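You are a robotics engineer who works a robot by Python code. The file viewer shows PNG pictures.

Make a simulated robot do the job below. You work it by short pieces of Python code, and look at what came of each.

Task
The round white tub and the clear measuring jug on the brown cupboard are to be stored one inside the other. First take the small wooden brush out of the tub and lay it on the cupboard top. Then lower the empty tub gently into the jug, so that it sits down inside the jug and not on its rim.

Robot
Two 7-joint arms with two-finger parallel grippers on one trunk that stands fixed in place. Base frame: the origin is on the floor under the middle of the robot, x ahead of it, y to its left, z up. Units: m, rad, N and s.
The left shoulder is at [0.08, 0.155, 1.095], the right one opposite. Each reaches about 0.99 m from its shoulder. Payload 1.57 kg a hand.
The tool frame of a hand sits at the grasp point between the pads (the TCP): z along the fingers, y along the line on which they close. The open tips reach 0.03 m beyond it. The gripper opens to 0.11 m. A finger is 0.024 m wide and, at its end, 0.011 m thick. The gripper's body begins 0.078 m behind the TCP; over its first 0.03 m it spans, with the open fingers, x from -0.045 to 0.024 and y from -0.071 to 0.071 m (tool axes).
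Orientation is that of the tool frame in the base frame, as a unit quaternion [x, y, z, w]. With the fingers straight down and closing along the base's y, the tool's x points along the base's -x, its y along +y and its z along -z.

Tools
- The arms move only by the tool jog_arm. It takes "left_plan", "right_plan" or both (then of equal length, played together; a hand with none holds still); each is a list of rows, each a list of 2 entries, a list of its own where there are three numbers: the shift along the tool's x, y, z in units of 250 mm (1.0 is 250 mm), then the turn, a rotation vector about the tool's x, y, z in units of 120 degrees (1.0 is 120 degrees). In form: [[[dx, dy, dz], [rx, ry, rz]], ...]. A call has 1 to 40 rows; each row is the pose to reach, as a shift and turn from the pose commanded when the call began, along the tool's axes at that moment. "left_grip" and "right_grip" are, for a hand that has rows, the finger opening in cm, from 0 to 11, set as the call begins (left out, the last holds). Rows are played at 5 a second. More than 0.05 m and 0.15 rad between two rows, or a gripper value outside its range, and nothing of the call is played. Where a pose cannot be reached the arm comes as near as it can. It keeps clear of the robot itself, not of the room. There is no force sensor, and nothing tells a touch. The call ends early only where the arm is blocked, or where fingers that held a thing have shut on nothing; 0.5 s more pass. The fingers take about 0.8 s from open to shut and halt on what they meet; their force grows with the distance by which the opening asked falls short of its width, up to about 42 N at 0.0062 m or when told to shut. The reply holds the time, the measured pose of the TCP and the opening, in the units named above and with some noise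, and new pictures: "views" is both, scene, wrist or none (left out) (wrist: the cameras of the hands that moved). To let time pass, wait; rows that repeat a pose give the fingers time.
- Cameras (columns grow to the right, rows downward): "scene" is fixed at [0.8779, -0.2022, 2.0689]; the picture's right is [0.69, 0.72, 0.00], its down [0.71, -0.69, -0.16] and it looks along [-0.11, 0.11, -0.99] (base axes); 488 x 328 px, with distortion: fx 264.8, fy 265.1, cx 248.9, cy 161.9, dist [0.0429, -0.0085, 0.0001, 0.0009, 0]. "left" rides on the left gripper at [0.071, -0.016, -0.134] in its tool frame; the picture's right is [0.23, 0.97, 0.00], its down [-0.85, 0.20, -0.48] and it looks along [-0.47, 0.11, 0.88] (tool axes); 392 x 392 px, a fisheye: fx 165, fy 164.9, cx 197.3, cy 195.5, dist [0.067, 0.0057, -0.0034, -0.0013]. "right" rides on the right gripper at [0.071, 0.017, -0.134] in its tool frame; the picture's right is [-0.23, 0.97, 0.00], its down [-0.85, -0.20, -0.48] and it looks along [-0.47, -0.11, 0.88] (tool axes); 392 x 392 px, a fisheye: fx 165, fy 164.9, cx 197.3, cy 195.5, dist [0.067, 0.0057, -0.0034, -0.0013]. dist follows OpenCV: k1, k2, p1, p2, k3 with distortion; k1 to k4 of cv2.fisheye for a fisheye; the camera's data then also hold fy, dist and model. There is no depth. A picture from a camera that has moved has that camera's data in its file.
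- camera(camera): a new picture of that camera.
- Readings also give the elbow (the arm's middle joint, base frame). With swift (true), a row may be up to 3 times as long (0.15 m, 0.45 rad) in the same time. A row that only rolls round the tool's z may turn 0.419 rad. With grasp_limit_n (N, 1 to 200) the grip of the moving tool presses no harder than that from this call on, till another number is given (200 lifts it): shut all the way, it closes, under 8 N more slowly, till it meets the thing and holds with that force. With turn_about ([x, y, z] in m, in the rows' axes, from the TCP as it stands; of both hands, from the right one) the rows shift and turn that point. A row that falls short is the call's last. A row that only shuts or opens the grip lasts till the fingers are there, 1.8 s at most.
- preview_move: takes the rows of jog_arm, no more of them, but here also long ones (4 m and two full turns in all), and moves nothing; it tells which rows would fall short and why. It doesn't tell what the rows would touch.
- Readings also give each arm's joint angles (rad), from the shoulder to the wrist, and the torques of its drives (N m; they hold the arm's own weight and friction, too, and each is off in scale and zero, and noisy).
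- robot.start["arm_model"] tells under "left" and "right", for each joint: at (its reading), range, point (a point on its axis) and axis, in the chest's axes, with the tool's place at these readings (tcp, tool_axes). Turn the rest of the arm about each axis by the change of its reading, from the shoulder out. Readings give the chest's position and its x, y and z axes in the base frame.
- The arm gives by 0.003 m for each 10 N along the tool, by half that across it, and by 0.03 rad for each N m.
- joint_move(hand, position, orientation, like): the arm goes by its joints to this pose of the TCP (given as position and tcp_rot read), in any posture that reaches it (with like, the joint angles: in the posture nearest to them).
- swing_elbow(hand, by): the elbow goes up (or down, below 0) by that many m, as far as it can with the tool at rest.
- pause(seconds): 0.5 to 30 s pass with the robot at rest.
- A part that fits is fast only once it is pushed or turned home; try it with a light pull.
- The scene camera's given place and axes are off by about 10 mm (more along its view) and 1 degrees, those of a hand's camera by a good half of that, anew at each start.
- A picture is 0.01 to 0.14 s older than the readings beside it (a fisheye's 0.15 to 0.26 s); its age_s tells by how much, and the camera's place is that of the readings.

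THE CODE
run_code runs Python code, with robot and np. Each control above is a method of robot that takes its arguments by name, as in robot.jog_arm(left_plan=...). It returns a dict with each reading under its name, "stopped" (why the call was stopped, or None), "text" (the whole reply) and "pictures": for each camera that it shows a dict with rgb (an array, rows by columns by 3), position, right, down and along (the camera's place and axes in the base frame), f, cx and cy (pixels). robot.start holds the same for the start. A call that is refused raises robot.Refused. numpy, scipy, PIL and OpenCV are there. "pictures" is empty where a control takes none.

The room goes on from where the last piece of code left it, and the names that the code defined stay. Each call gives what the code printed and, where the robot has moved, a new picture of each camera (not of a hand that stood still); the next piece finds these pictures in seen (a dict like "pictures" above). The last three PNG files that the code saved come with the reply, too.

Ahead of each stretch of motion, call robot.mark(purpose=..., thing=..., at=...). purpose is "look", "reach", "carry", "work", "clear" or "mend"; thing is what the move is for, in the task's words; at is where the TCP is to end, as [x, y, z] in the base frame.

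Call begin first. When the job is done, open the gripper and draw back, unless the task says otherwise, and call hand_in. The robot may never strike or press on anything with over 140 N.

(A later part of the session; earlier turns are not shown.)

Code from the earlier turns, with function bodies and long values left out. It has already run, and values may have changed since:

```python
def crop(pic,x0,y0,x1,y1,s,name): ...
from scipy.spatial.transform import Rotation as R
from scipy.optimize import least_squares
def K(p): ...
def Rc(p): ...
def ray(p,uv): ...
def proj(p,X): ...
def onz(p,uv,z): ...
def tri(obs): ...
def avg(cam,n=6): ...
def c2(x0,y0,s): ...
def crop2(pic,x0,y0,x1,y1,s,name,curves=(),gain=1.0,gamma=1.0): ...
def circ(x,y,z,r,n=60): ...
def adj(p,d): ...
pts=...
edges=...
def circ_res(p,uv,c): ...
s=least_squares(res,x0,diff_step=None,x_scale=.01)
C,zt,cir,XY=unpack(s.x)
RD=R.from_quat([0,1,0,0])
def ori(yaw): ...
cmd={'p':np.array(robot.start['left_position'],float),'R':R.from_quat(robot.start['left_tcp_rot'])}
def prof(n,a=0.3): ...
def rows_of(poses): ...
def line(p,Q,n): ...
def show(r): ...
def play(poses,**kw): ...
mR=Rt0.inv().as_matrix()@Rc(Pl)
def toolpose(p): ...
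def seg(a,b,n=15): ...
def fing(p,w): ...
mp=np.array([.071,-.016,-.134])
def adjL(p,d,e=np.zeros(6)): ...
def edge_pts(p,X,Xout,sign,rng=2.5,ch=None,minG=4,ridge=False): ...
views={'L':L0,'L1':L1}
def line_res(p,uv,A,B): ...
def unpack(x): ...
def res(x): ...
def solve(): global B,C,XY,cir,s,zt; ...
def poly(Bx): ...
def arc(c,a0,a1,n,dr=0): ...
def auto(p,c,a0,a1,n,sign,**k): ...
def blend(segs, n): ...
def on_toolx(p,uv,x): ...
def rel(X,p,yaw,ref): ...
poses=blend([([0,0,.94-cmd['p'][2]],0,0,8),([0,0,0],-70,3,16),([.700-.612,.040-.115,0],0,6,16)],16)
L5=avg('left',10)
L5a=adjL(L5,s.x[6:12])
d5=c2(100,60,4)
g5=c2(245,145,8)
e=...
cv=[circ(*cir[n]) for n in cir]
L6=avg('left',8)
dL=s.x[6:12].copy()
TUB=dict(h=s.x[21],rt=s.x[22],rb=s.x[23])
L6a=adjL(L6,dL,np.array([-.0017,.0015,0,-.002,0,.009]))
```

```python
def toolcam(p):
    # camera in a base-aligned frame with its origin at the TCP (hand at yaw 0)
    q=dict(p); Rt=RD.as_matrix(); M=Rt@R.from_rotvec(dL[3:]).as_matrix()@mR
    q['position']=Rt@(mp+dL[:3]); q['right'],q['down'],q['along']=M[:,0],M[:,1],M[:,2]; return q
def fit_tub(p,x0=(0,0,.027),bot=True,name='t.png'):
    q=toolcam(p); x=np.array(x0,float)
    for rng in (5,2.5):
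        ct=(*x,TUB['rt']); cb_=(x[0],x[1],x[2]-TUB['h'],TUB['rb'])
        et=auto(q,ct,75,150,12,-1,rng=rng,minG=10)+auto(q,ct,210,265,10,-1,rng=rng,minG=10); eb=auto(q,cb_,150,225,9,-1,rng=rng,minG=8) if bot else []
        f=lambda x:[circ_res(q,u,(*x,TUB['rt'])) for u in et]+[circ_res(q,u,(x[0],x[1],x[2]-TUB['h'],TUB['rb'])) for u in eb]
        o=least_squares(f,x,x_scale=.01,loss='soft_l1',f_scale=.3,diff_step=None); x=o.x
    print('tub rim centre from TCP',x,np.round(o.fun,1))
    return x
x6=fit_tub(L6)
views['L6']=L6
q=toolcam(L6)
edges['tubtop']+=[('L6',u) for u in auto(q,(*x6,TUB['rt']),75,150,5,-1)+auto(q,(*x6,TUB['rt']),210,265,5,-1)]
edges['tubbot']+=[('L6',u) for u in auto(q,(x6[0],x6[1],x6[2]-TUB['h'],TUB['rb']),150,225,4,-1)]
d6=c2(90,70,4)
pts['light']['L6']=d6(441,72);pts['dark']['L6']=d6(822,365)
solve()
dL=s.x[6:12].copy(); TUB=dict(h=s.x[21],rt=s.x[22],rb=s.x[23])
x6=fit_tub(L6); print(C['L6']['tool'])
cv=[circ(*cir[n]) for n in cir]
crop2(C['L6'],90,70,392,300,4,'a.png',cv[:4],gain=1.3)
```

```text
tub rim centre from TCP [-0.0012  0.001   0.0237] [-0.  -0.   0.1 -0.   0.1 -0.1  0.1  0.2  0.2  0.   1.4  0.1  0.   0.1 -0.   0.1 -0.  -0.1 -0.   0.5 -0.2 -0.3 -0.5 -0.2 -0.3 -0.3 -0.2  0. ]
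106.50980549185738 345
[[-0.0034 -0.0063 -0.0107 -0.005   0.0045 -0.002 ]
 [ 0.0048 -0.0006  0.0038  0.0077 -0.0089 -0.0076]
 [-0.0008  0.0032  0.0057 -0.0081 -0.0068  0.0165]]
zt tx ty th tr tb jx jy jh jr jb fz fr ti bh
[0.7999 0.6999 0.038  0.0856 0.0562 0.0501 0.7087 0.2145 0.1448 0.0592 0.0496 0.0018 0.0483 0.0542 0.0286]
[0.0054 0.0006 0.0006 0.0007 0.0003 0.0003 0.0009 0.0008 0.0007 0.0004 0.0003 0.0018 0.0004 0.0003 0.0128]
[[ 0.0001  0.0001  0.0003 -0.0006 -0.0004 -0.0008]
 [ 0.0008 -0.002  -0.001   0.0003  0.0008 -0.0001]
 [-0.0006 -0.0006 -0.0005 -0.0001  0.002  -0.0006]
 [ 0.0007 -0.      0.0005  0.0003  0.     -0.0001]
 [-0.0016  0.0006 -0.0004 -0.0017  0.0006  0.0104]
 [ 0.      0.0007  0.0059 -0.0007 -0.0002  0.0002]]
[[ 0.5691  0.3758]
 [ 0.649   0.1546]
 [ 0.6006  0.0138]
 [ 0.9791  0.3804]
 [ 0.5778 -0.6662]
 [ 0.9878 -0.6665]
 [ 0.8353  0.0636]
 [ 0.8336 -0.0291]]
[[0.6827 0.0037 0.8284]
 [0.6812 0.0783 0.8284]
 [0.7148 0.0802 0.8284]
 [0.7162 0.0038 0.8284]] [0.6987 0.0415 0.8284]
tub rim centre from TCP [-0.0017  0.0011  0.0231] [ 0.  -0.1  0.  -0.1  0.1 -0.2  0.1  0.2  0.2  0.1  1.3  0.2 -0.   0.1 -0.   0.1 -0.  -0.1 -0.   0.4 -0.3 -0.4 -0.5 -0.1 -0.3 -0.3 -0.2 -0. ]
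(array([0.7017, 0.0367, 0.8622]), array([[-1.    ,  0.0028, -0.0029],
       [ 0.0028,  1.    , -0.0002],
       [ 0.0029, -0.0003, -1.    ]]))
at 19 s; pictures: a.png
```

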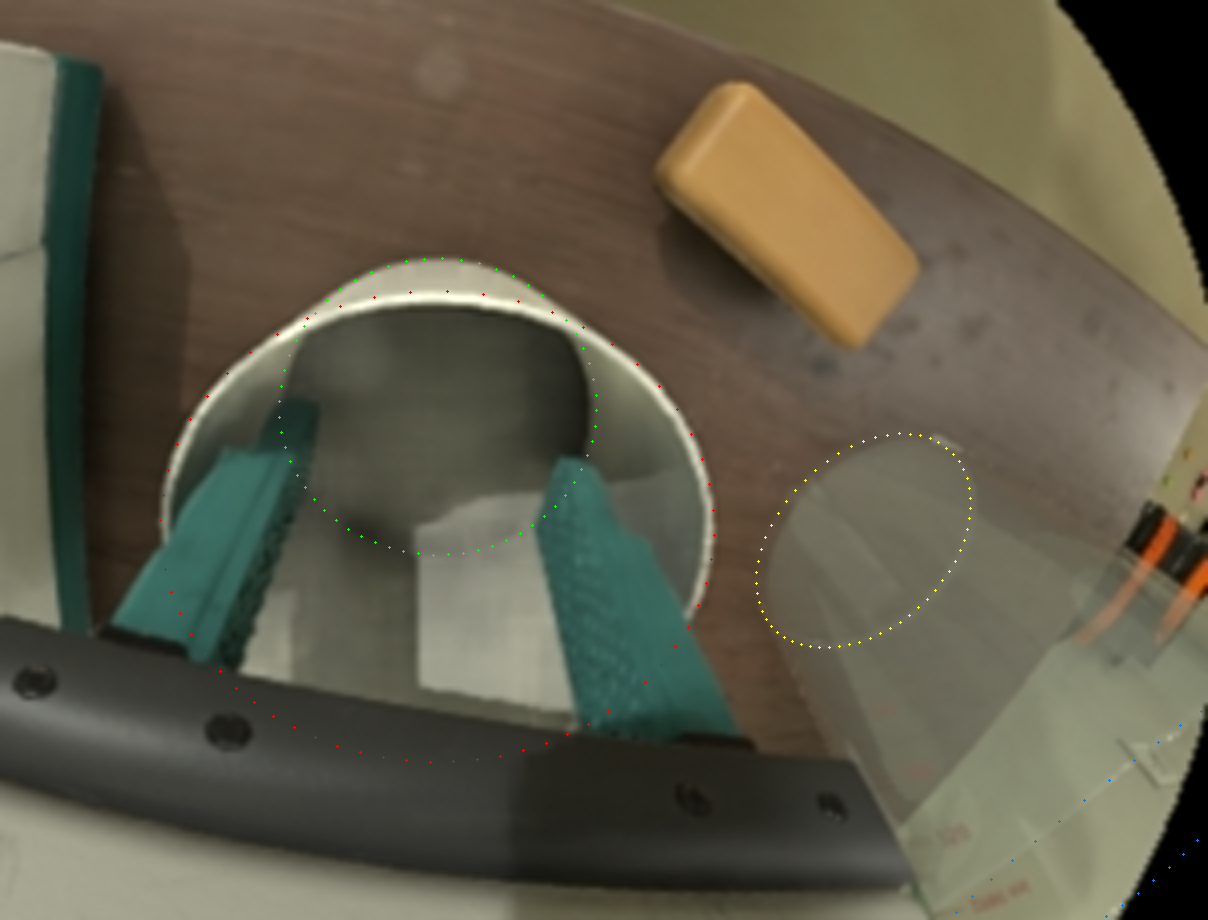

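```python
r=play([(cmd['p'],cmd['R'])],left_grip=7.8,grasp_limit_n=9)
print(r['text'])
L7=avg('left',6); x7=fit_tub(L7)
crop2(L7,90,70,392,300,4,'a.png',gain=1.3)
```

```text
t 24.2 stopped None pos [0.7015 0.038  0.8574] rot [-0.1149  0.3437 -0.1149] grip 0.0703 tq [-4.03, -26.04, 3.67, -5.3, -0.08, 0.09, 0.21]
cmd [0.7   0.039 0.857]
clock: 24.2
left_position: [0.7015, 0.038, 0.8574]
left_tcp_rot: [0.001, 1.0, -0.001, -0.003]
left_grip_width: 0.0703
left_joint angles: [-0.106, 0.969, 0.14, 1.335, -0.347, 0.906, 0.41]
left_joint torques: [-4.03, -26.04, 3.67, -5.3, -0.08, 0.09, 0.21]
left_elbow: [0.4226, 0.1435, 1.2919]
right_position: [0.4963, -0.1287, 1.1766]
right_tcp_rot: [-0.001, 1.0, 0.0, -0.002]
right_grip_width: 0.1099
right_joint angles: [-0.185, 0.098, 0.003, 1.78, -0.164, 1.295, 0.236]
right_joint torques: [-1.67, -11.6, 1.24, -6.25, 0.03, 0.18, 0.01]
right_elbow: [0.1583, -0.2002, 1.481]
left joints allow a turn about the tool's z of: [3.84, -3.142]
chest position: [0.0836, -0.0002, 1.093]
chest axes: [[1.0, 0.0, -0.0035], [0.0, 1.0, 0.0003], [0.0035, -0.0003, 1.0]]
tub rim centre from TCP [-0.0003  0.0001  0.0286] [ 0.1  0.1 -0.   0.  -0.1 -0.1  0.1  0.1  0.2  1.2  0.3  0.1  0.1  0.2 -0.  -0.  -0.  -0.2  0.4 -0.1 -0.3 -0.4 -0.5 -0.6 -0.6 -0.6 -0.3]
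at 26 s; pictures: scene, left, a.png
```

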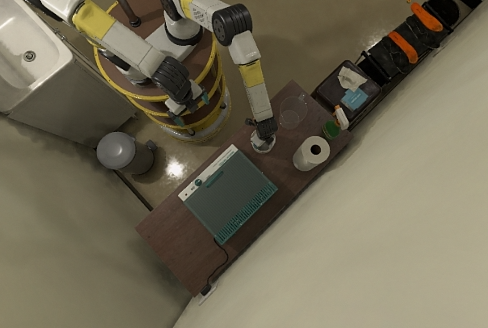

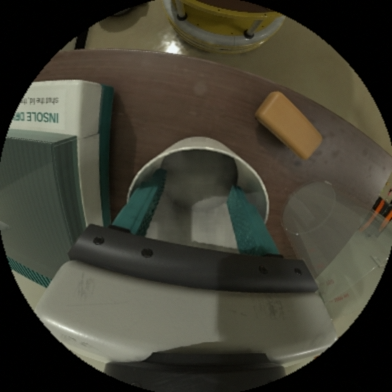

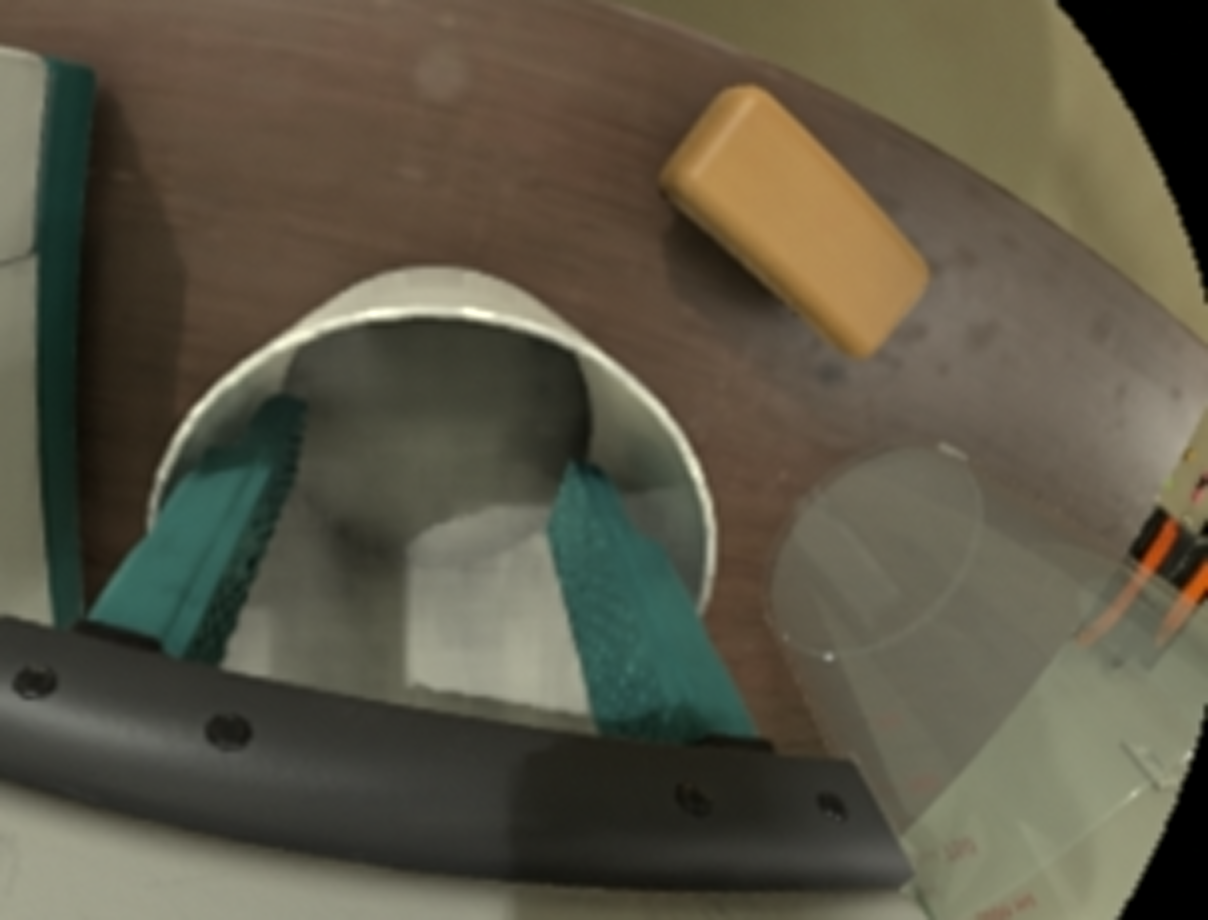

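```python
cmd['p']=np.array([.7016,.0375,.8568])
robot.mark(purpose='carry',thing='round white tub',at=[0.709,0.2145,0.905])
r=play(line(cmd['p']+[0,0,.035],ori(0),4))
L8=avg('left',2); x8=fit_tub(L8,x7)
crop2(L8,90,70,392,300,4,'a.png',gain=1.3)
```

```text
t 27.9 stopped None pos [0.7006 0.0364 0.8922] rot [-0.1149  0.3437 -0.1149] grip 0.0703 tq [-3.73, -24.88, 4.06, -5.75, -0.03, 0.24, 0.11]
cmd [0.7016 0.0375 0.8918]
tub rim centre from TCP [-0.0003  0.0001  0.0287] [ 0.1  0.1 -0.  -0.   0.   0.   0.   0.   0.3  1.4  0.4  0.   0.1  0.1  0.  -0.1 -0.1 -0.1  0.3 -0.1 -0.3 -0.4 -0.4 -0.5 -0.6 -0.5 -0.4]
at 29 s; pictures: scene, left, a.png
```

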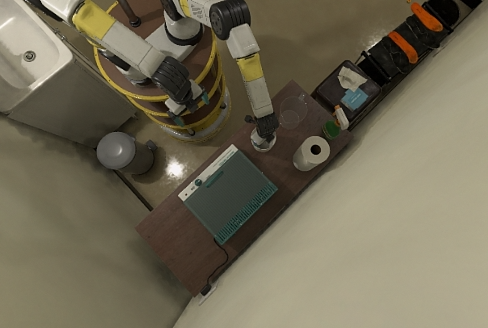

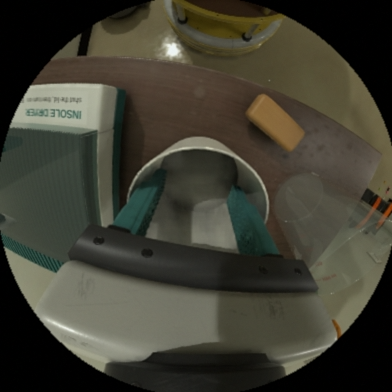

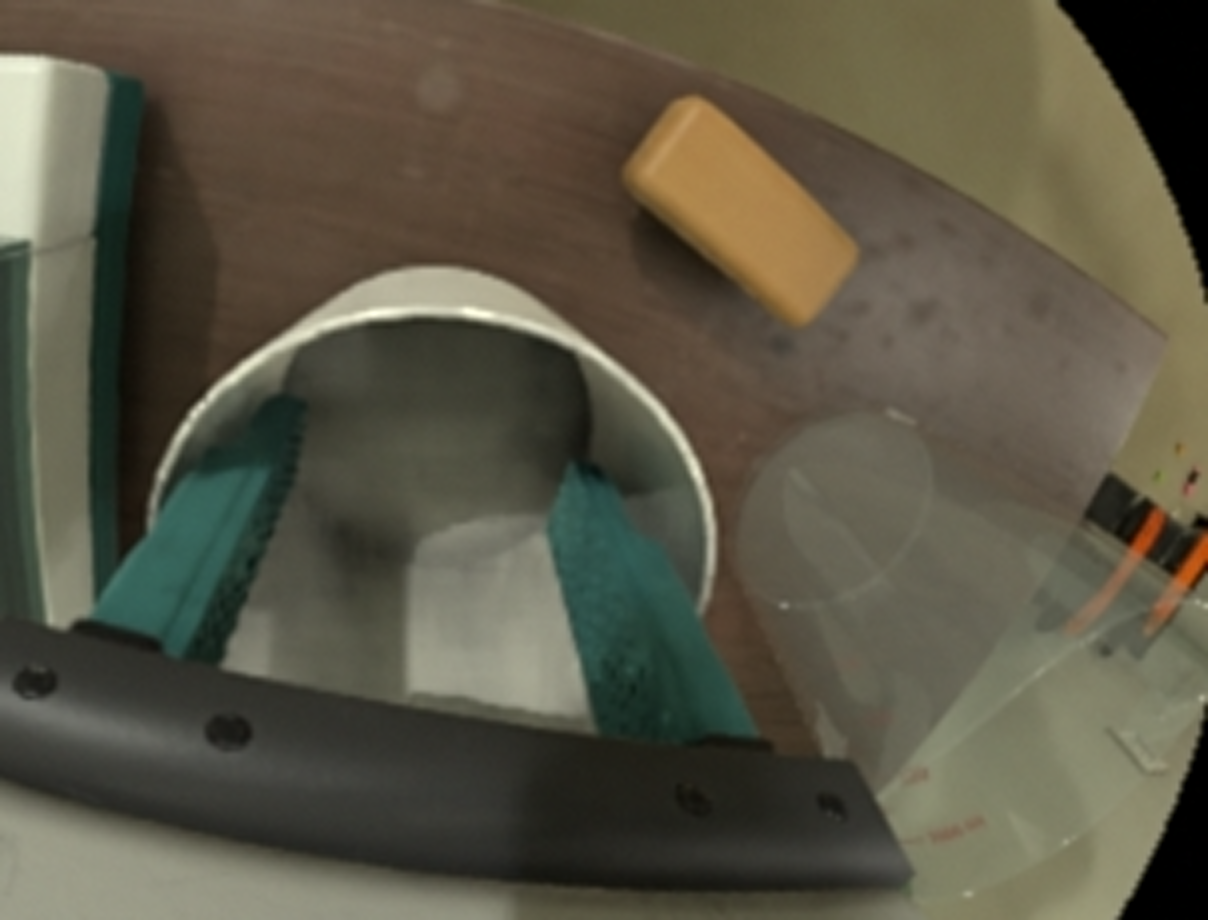

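```python
p0=cmd['p'].copy()
poses=blend([([0,0,1.032-p0[2]],0,0,9),([.7095-p0[0],.2145-p0[1],0],0,6,18),([0,0,-.02],0,15,20)],20)
r=play(poses)
L9=avg('left',5);R9=avg('right',4);S9=avg('scene',4)
x9=fit_tub(L9,x7); print(toolpose(L9)[0])
L9a=adjL(L9,dL)
crop2(L9a,110,100,290,240,6,'a.png',cv[2:4],gain=1.5)
crop2(L9a,140,110,260,200,9,'b.png',gain=1.8)
crop2(adj(R9,s.x[12:18]),270,150,360,250,10,'c.png',cv[2:4],gain=1.4)
```

```text
t 35.1 stopped None pos [0.708  0.2151 1.0124] rot [-0.1149  0.3437 -0.1149] grip 0.0703 tq [-3.72, -24.54, 3.82, -6.39, -0.19, 0.22, 0.22]
cmd [0.7095 0.2145 1.012 ]
tub rim centre from TCP [-0.0001  0.0002  0.0287] [-0.  -0.1 -0.   0.1 -0.   0.3  0.1 -0.1  0.5  0.5  0.2  0.1 -0.3  0.   0.  -0.1  0.1  0.3 -0.  -0.2 -0.3 -0.3 -0.4 -0.5 -0.3 -0.1]
[0.7083 0.2155 1.0121]
at 39 s; pictures: scene, left, a.png, b.png, c.png
```

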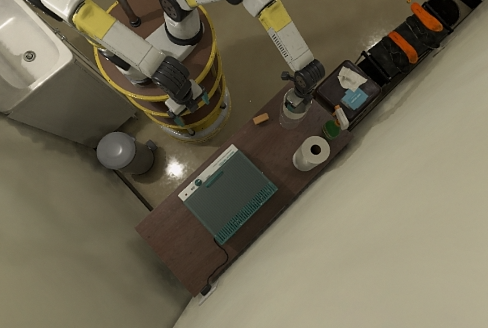

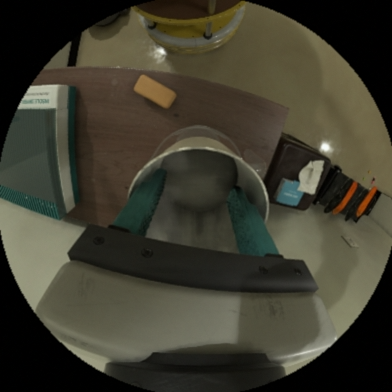

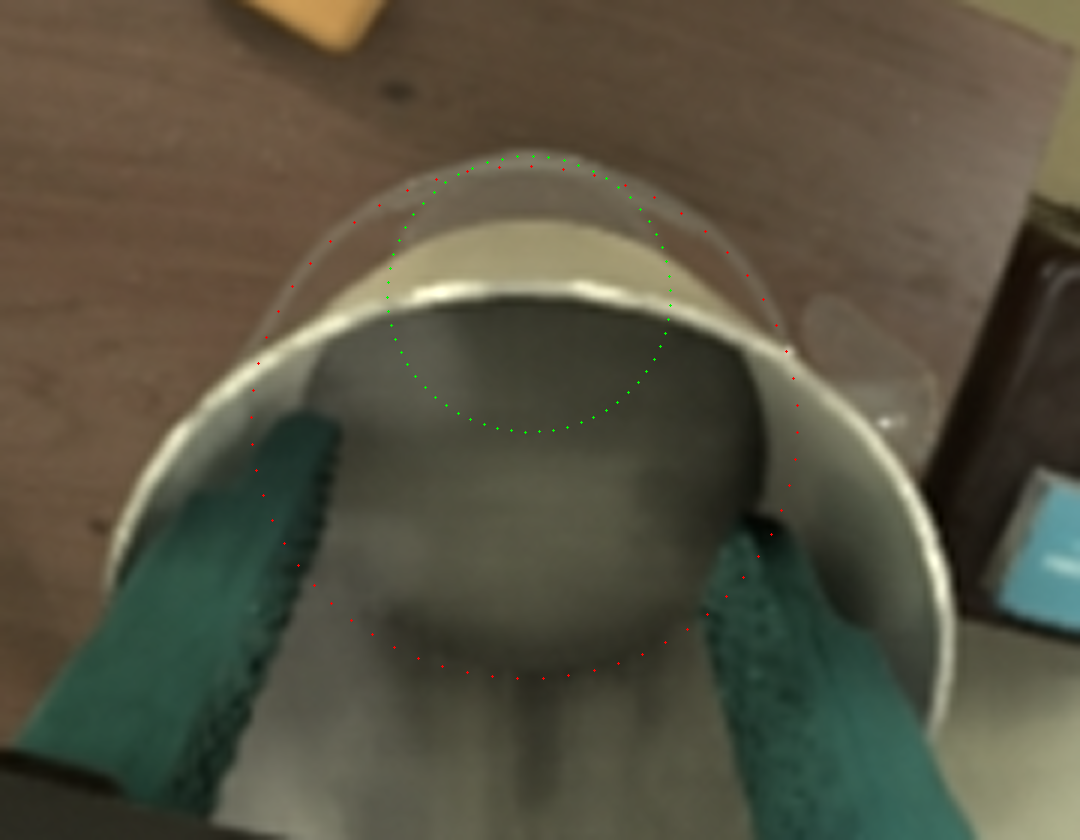

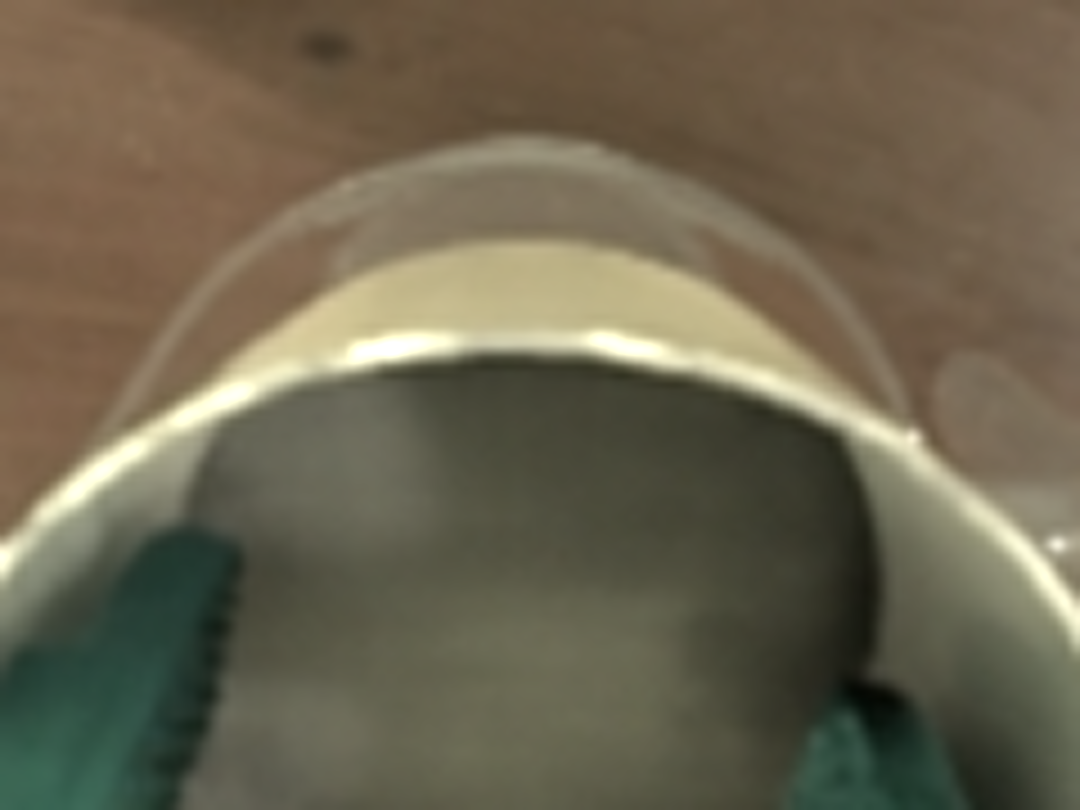

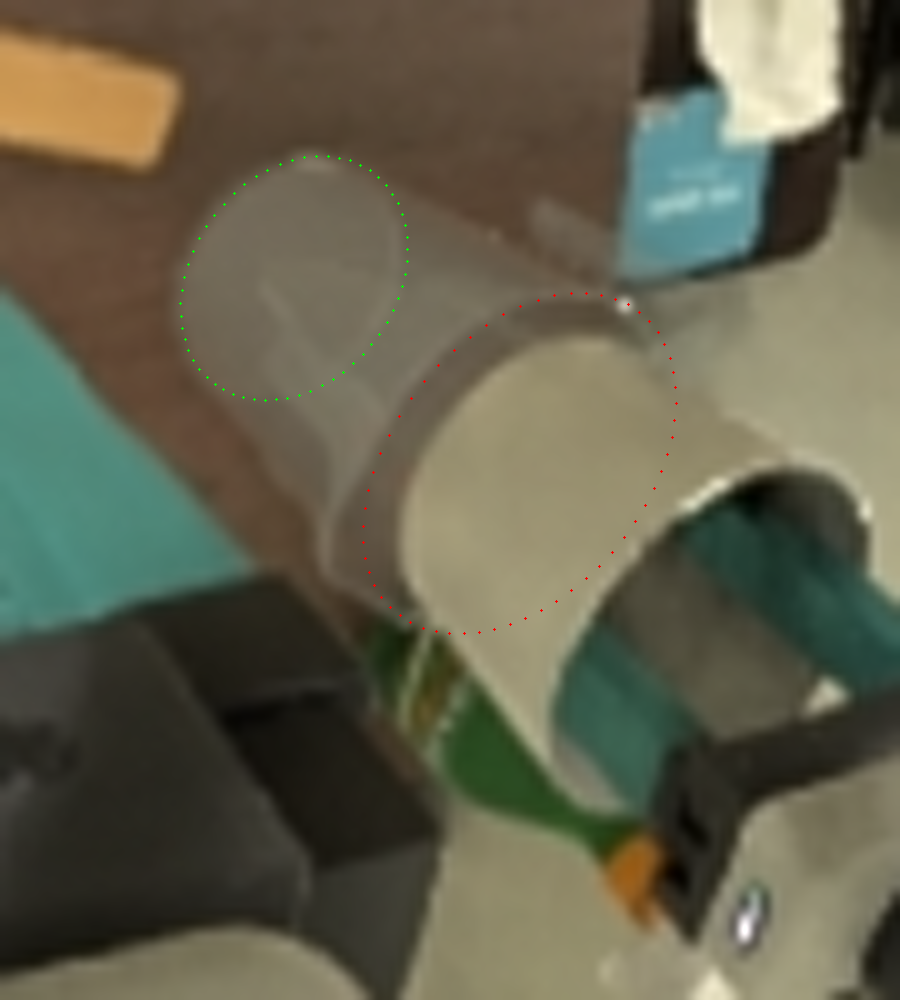

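```python
def fit_jug(p,x0,rng=2.5):
    q=toolcam(p); x=np.array(x0,float); c=(*x,.0592)
    e=auto(q,c,115,165,10,1,rng=rng,minG=2,ridge=True)+auto(q,c,205,245,10,1,rng=rng,minG=2,ridge=True)
    o=least_squares(lambda y:[circ_res(q,u,(y[0],y[1],x[2],.0592)) for u in e],x[:2],x_scale=.01,loss='soft_l1',f_scale=.3)
    print('jug rim centre from TCP',o.x,np.round(o.fun,1)); return o.x
j=fit_jug(L9,[0,0,.9447-1.0121])
assert np.linalg.norm(j)<.004
cmd['p']=np.array([.7082,.2153,1.0122])
r=play(line([.7082+j[0]-x9[0],.2153+j[1]-x9[1],.914],ori(0),14))
L10=avg('left',3);R10=avg('right',2)
x10=fit_tub(L10,x7,bot=False); print(toolpose(L10)[0])
crop2(adjL(L10,dL),110,100,290,240,6,'a.png',cv[2:4],gain=1.5)
crop2(adj(R10,s.x[12:18]),270,150,360,250,10,'c.png',cv[2:4],gain=1.4)
```

```text
jug rim centre from TCP [-0.     -0.0011] [ 1.3  0.1 -0.1 -0.1 -0.1 -0.1 -0.1  0.1 -2.   0.1  0.2  0.3  0.3  0.1 -0.1 -0.2 -0.2 -0.  -0.2]
t 44.1 stopped None pos [0.7091 0.2145 0.9138] rot [-0.1149  0.3437 -0.1149] grip 0.0703 tq [-4.21, -24.7, 3.77, -5.34, -0.23, 0.0, 0.25]
cmd [0.7083 0.214  0.914 ]
tub rim centre from TCP [-0.0003 -0.0002  0.0295] [-0.1  0.1 -0.2 -0.4 -0.1  2.6  0.3 -0.1  0.1 -0.6 -0.4 -0.7  1.2  1.2  1.8 -0.6]
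[0.7091 0.2134 0.9119]
at 46 s; pictures: scene, left, a.png, c.png
```

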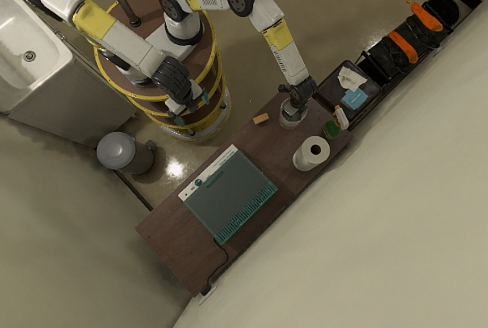

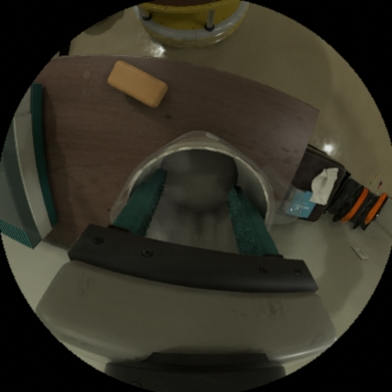

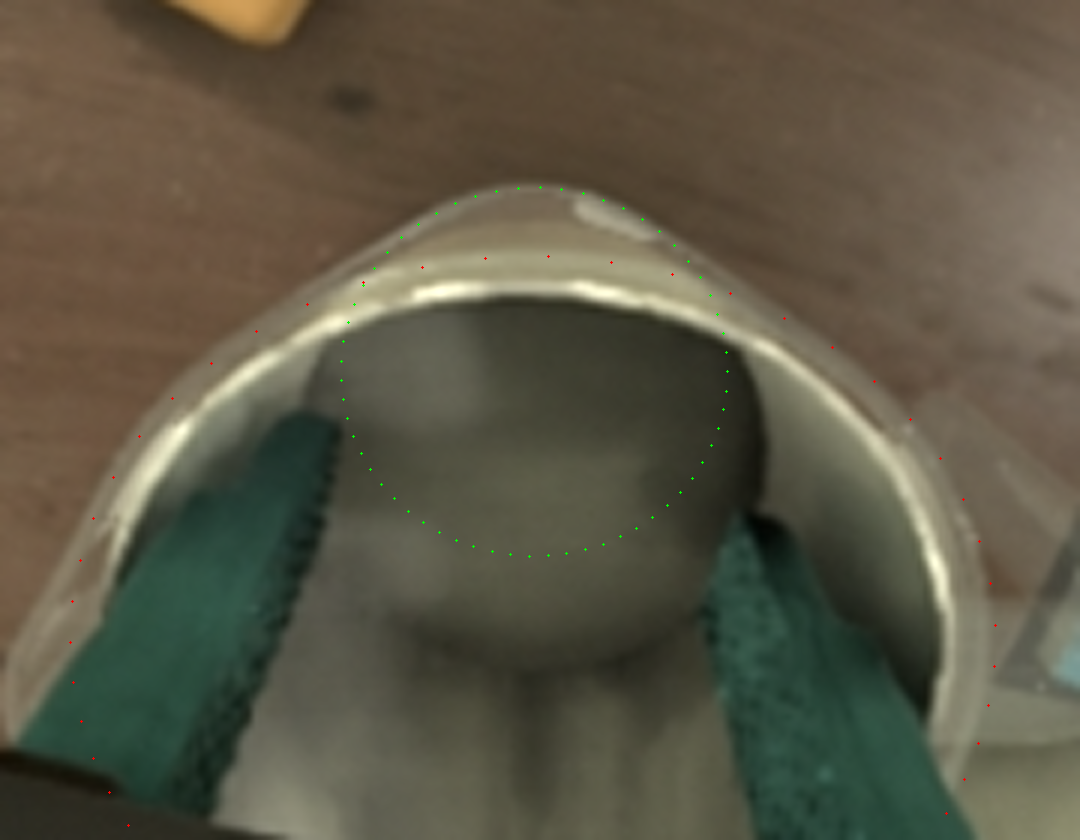

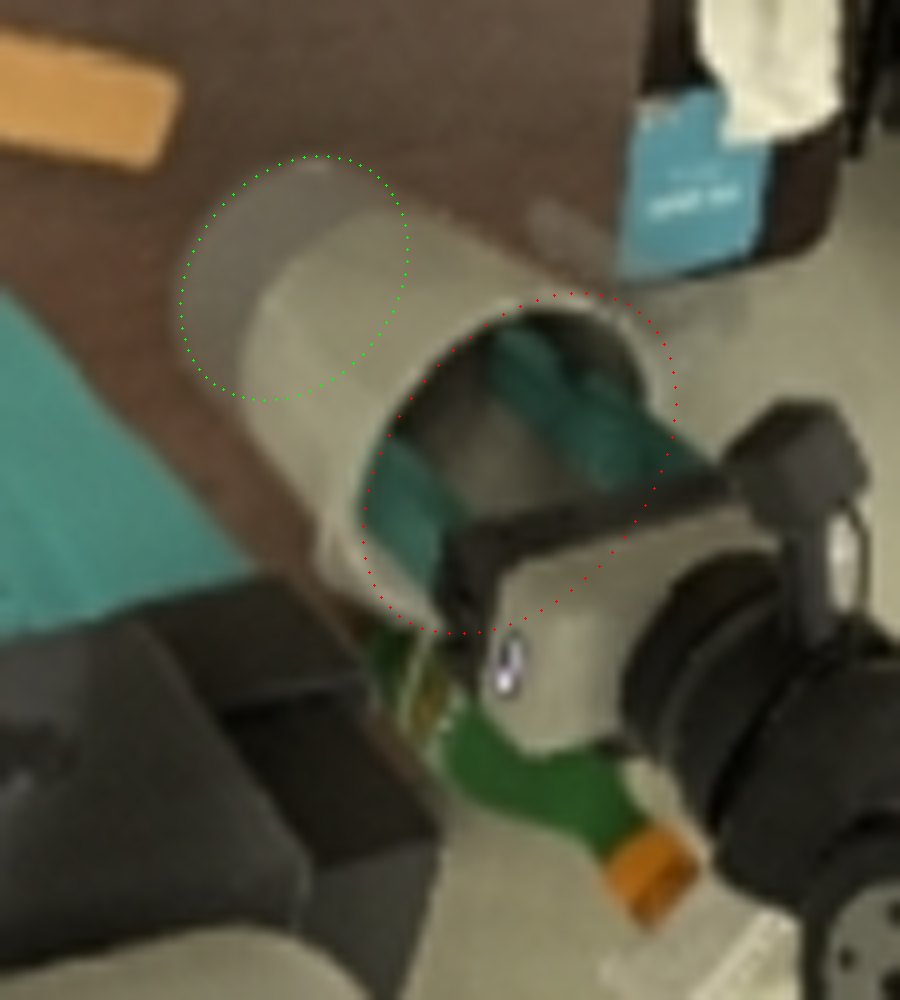

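```python
def rimrow(p):
    g=p['rgb'].astype(float).mean(2)[143:160,192:206].mean(1); d=g[:-1]-g[1:]; i=np.argmax(d)
    w=np.clip(d[max(i-1,0):i+2],0,None); return 143.5+(w*np.arange(max(i-1,0),max(i-1,0)+len(w))).sum()/w.sum()
r0=rimrow(L10); print(rimrow(L9),r0)
for dz,n in [(.010,4),(.007,3),(.006,3)]:
    r=play(line(cmd['p']-[0,0,dz],ori(0),n),views='wrist')
    rr=rimrow(r['pictures']['left']); print('rim row',rr)
    if r['stopped'] or r['left_joint torques'][1]>-23.0 or abs(rr-r0)>.35: break
L11=avg('left',2);R11=avg('right',1); print(rimrow(L11))
crop2(adjL(L11,dL),100,100,300,240,6,'a.png',cv[2:4],gain=1.5)
crop2(adj(R11,s.x[12:18]),270,150,360,250,10,'c.png',cv[2:4],gain=1.4)
```

```text
148.70529039677976 148.671904892047
t 48.9 stopped None pos [0.709  0.2142 0.9124] rot [-0.1149  0.3437 -0.1149] grip 0.0703 tq [-2.83, -14.71, 2.32, -2.51, -0.19, -0.61, 0.17]
cmd [0.7083 0.214  0.904 ]
rim row 148.65465631929047
148.64989462592203
at 50 s; pictures: scene, a.png, c.png
```

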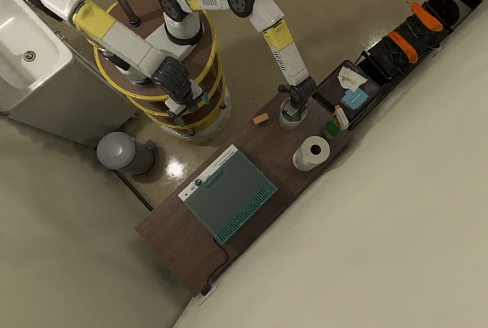

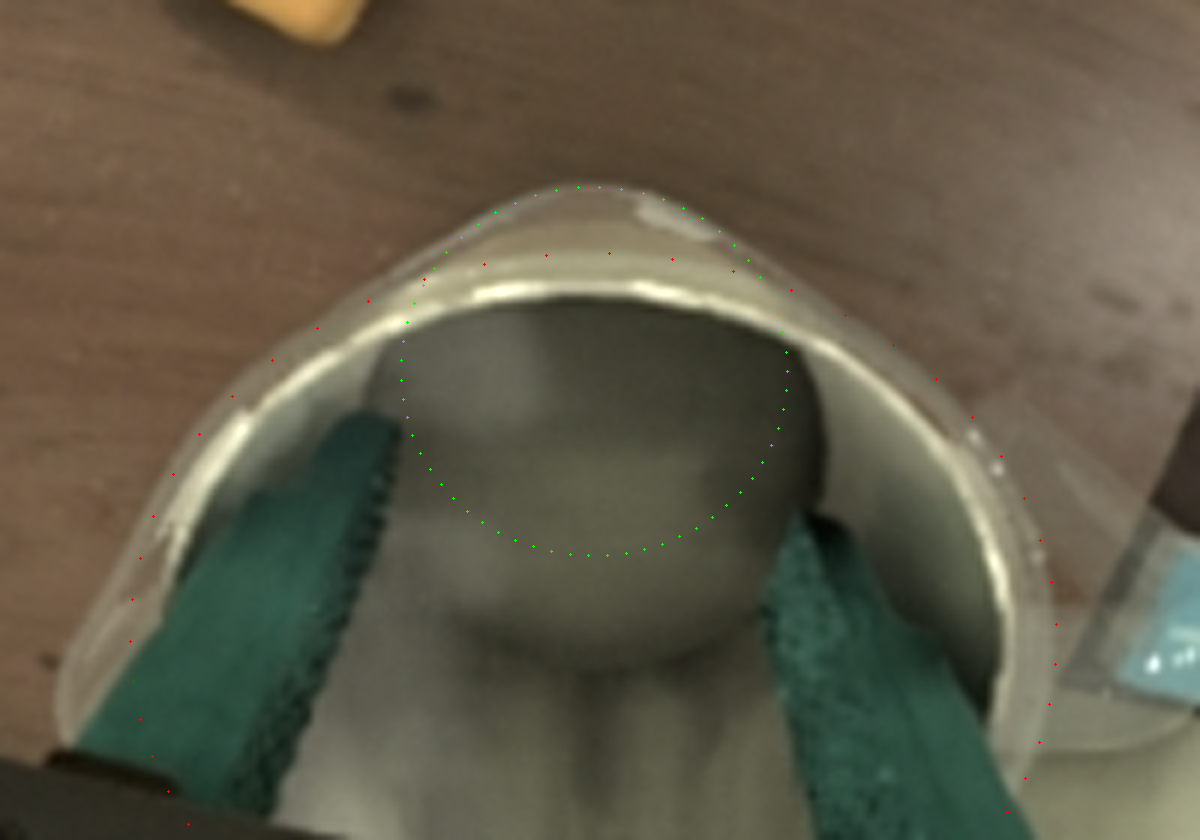

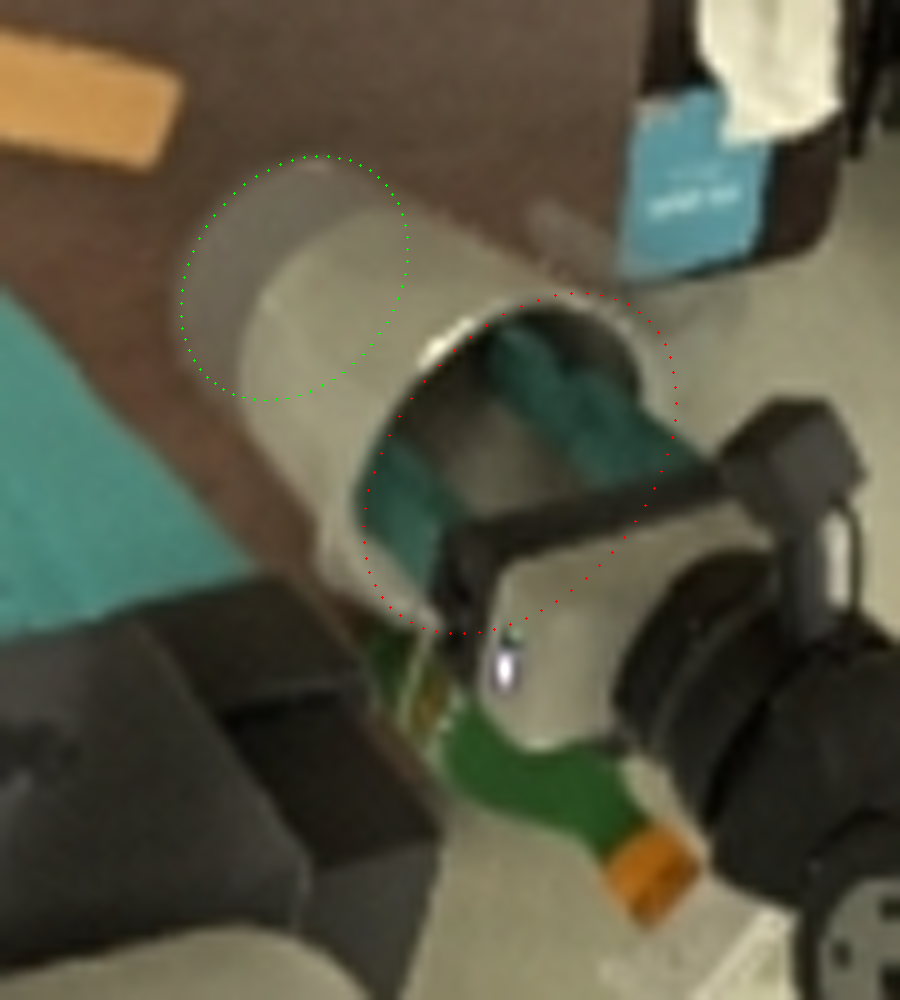

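```python
robot.mark(purpose='clear',thing='round white tub',at=[0.708,0.214,0.911])
r=play(line(cmd['p']+[0,0,.007],ori(0),3),left_grip=5.5)
L12=avg('left',4);R12=avg('right',3); print(rimrow(L12),toolpose(L12)[0])
crop2(adjL(L12,dL),100,100,300,240,6,'a.png',cv[2:4],gain=1.5)
crop2(adj(R12,s.x[12:18]),270,150,360,250,10,'c.png',cv[2:4],gain=1.4)
```

```text
t 52.3 stopped None pos [0.7088 0.2139 0.9104] rot [-0.2292 -0.1146  0.0002] grip 0.057 tq [-3.74, -25.37, 3.95, -5.74, -0.13, 0.11, 0.2]
cmd [0.7083 0.214  0.911 ]
148.29342387419587 [0.7102 0.2124 0.9116]
at 52 s; pictures: scene, left, a.png, c.png
```

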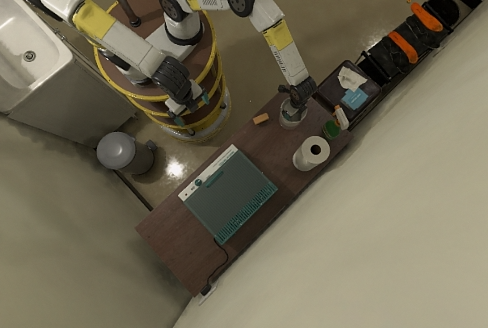

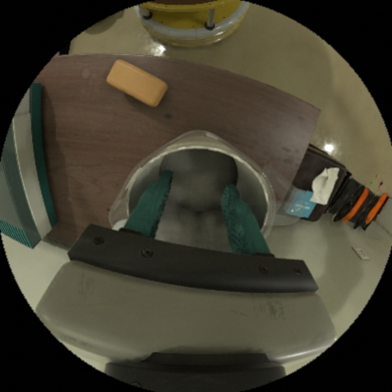

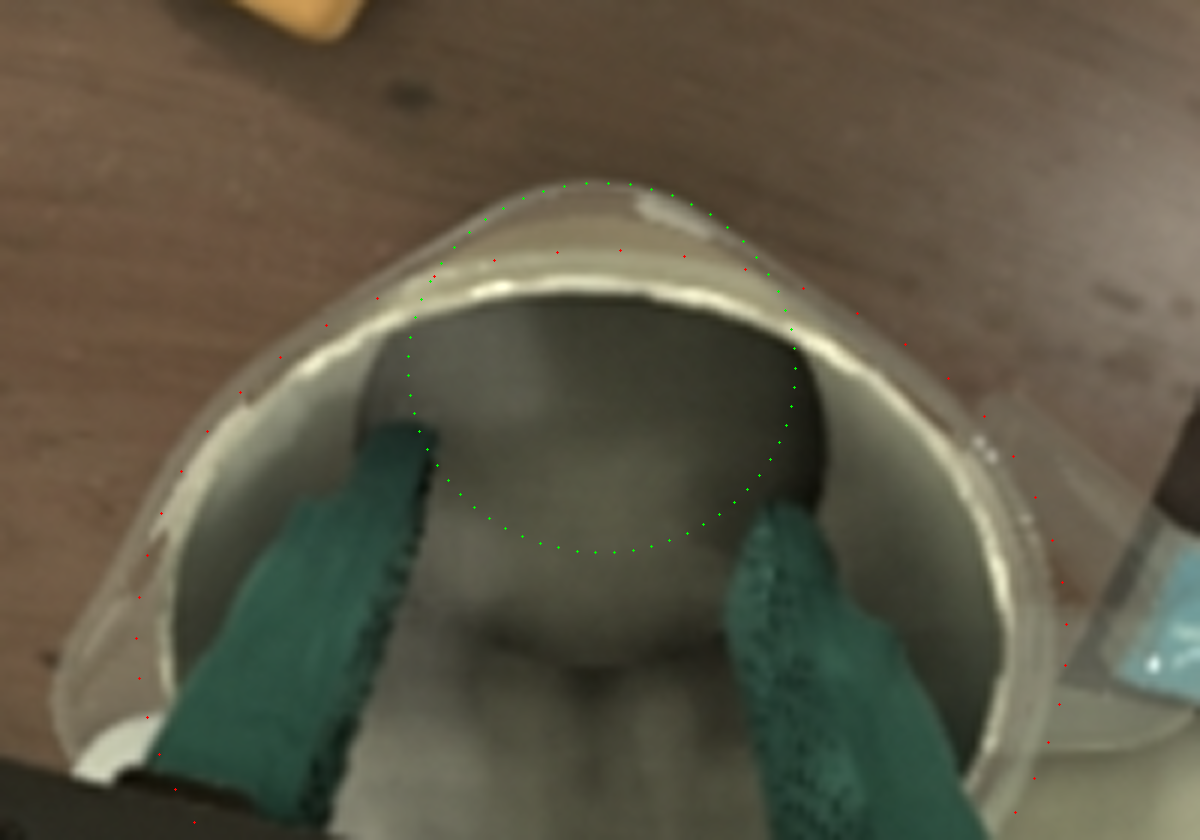

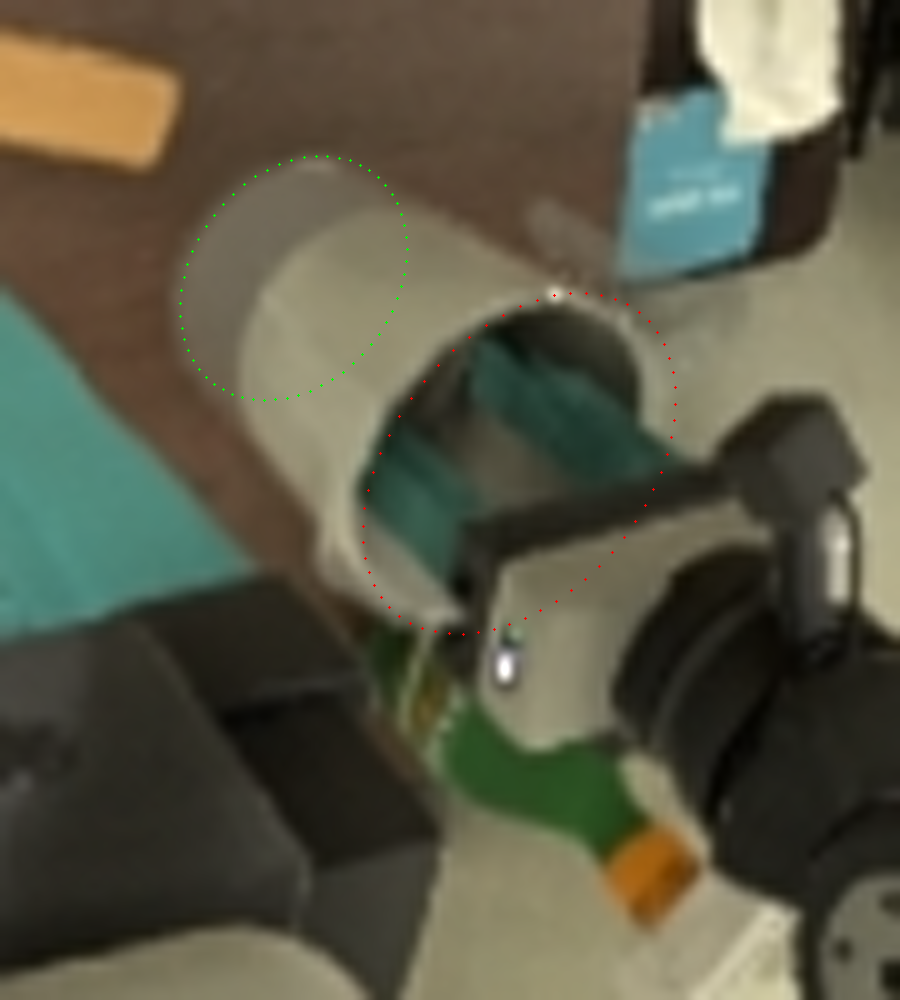

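```python
robot.mark(purpose='clear',thing='round white tub',at=[0.61,0.22,1.10])
r=play(line(cmd['p']+[0,0,.095],ori(0),6))
if not r['stopped']:
    r=play(line([.61,.22,1.10],ori(0),7),left_grip=11)
L13=avg('left',4);R13=avg('right',4);S13=avg('scene',4)
crop2(adjL(L13,dL),90,90,310,260,5,'a.png',cv[2:4],gain=1.5)
crop2(adj(R13,s.x[12:18]),250,140,360,255,9,'b.png',gain=1.4)
crop2(adj(S13,s.x[0:6]),230,70,360,190,8,'c.png',cv[2:4],gain=1.4)
```

```text
t 53.9 stopped None pos [0.7107 0.2135 1.0061] rot [-0.2292 -0.1146  0.0002] grip 0.057 tq [-3.01, -23.75, 3.77, -5.93, -0.16, 0.19, 0.2]
cmd [0.7083 0.214  1.006 ]
t 56.3 stopped None pos [0.6113 0.2225 1.0996] rot [-0.2292  0.      0.    ] grip 0.1098 tq [-3.04, -17.98, 3.54, -6.16, -0.21, 0.18, 0.23]
cmd [0.61 0.22 1.1 ]
at 56 s; pictures: scene, left, a.png, b.png, c.png
```

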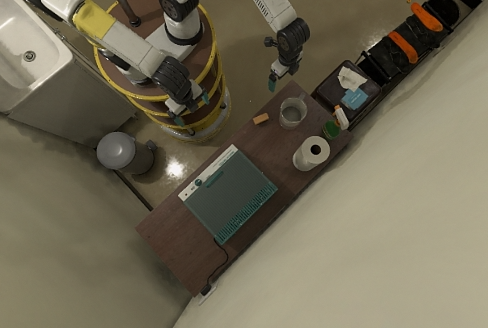

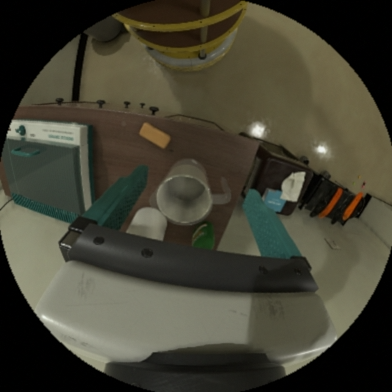

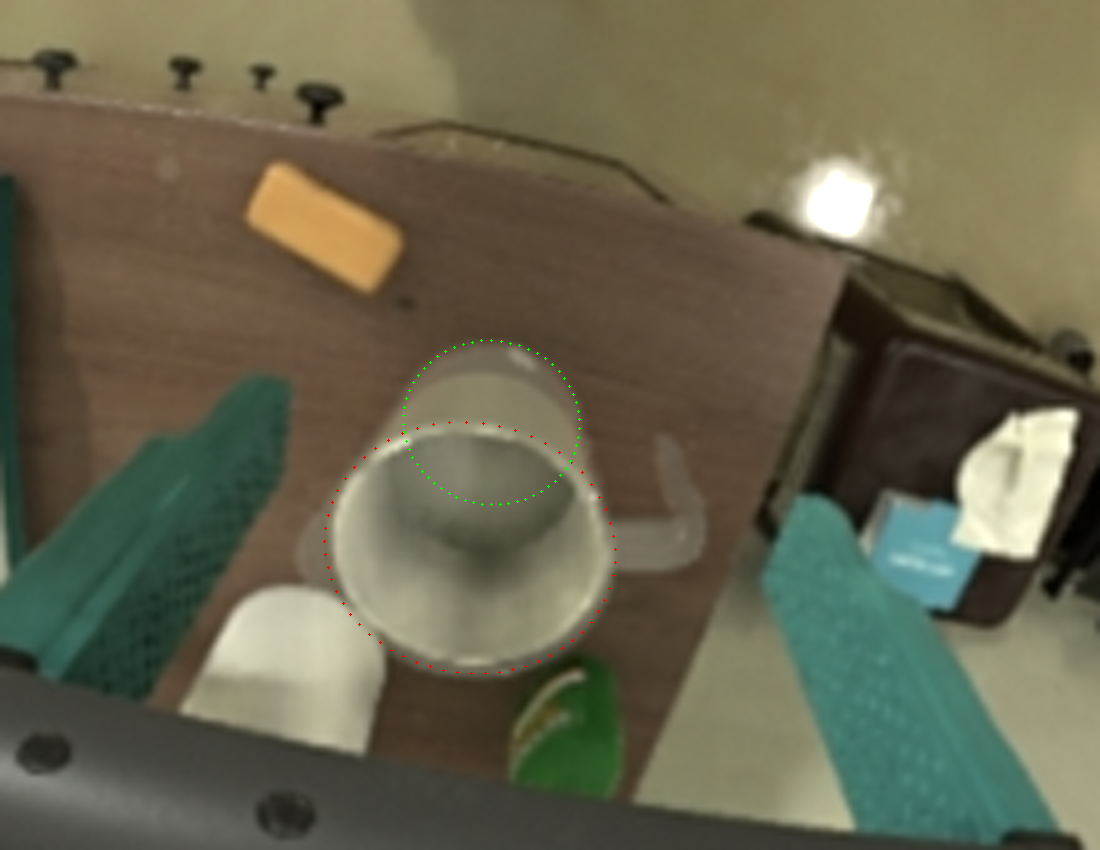

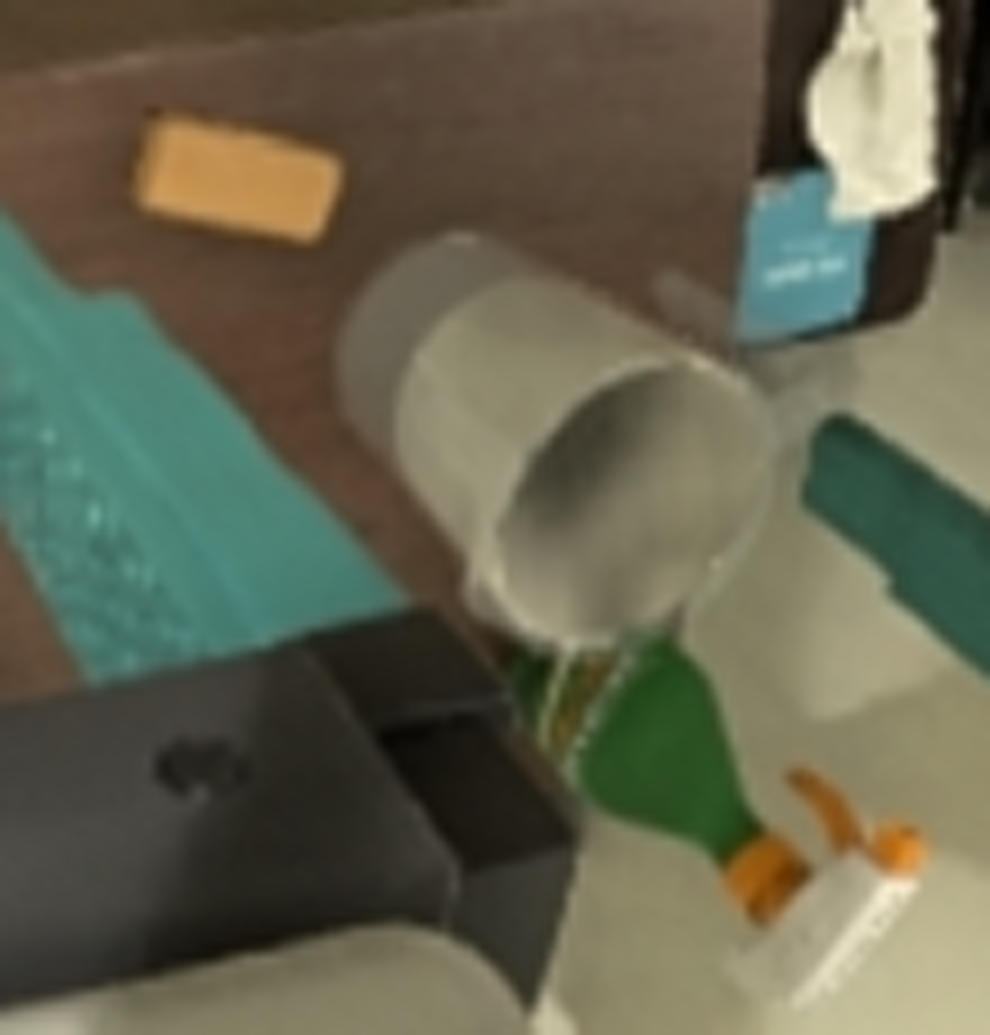

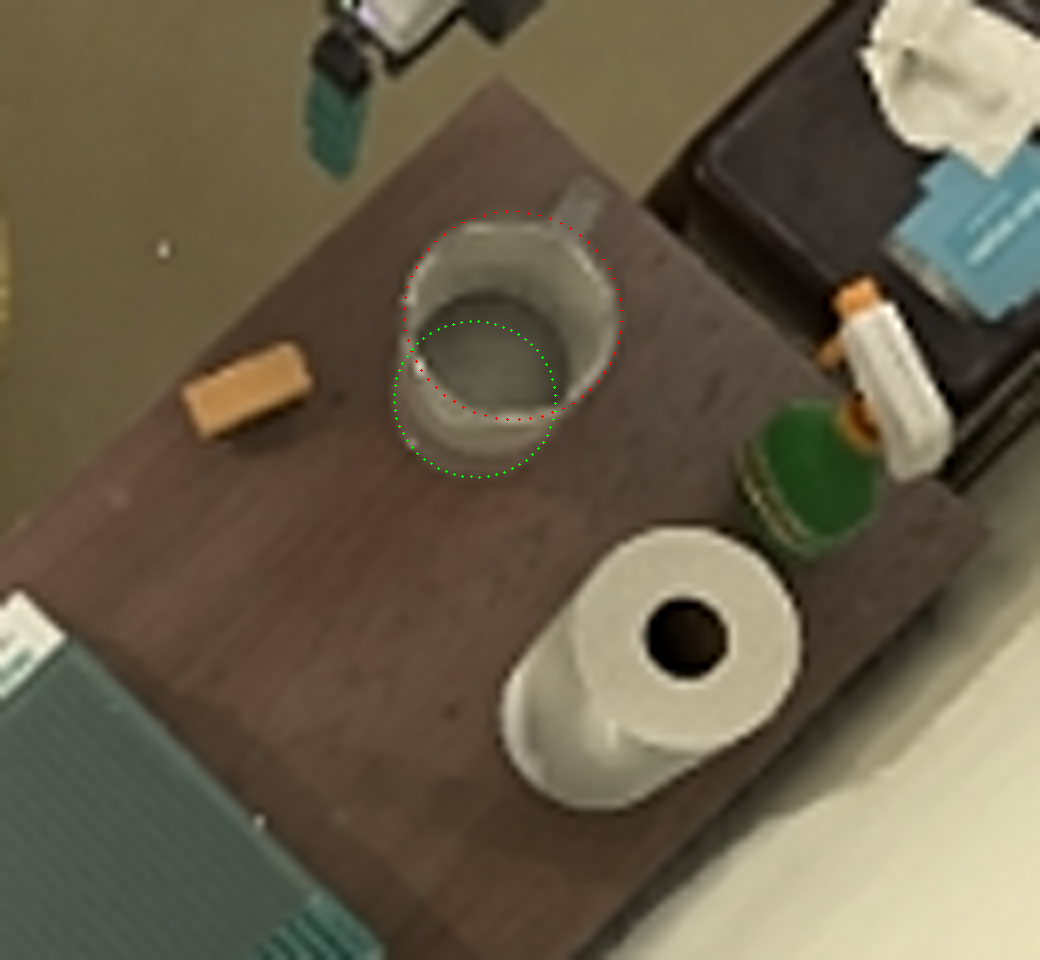

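Request:
hand_in()

```text
Handed in.
```

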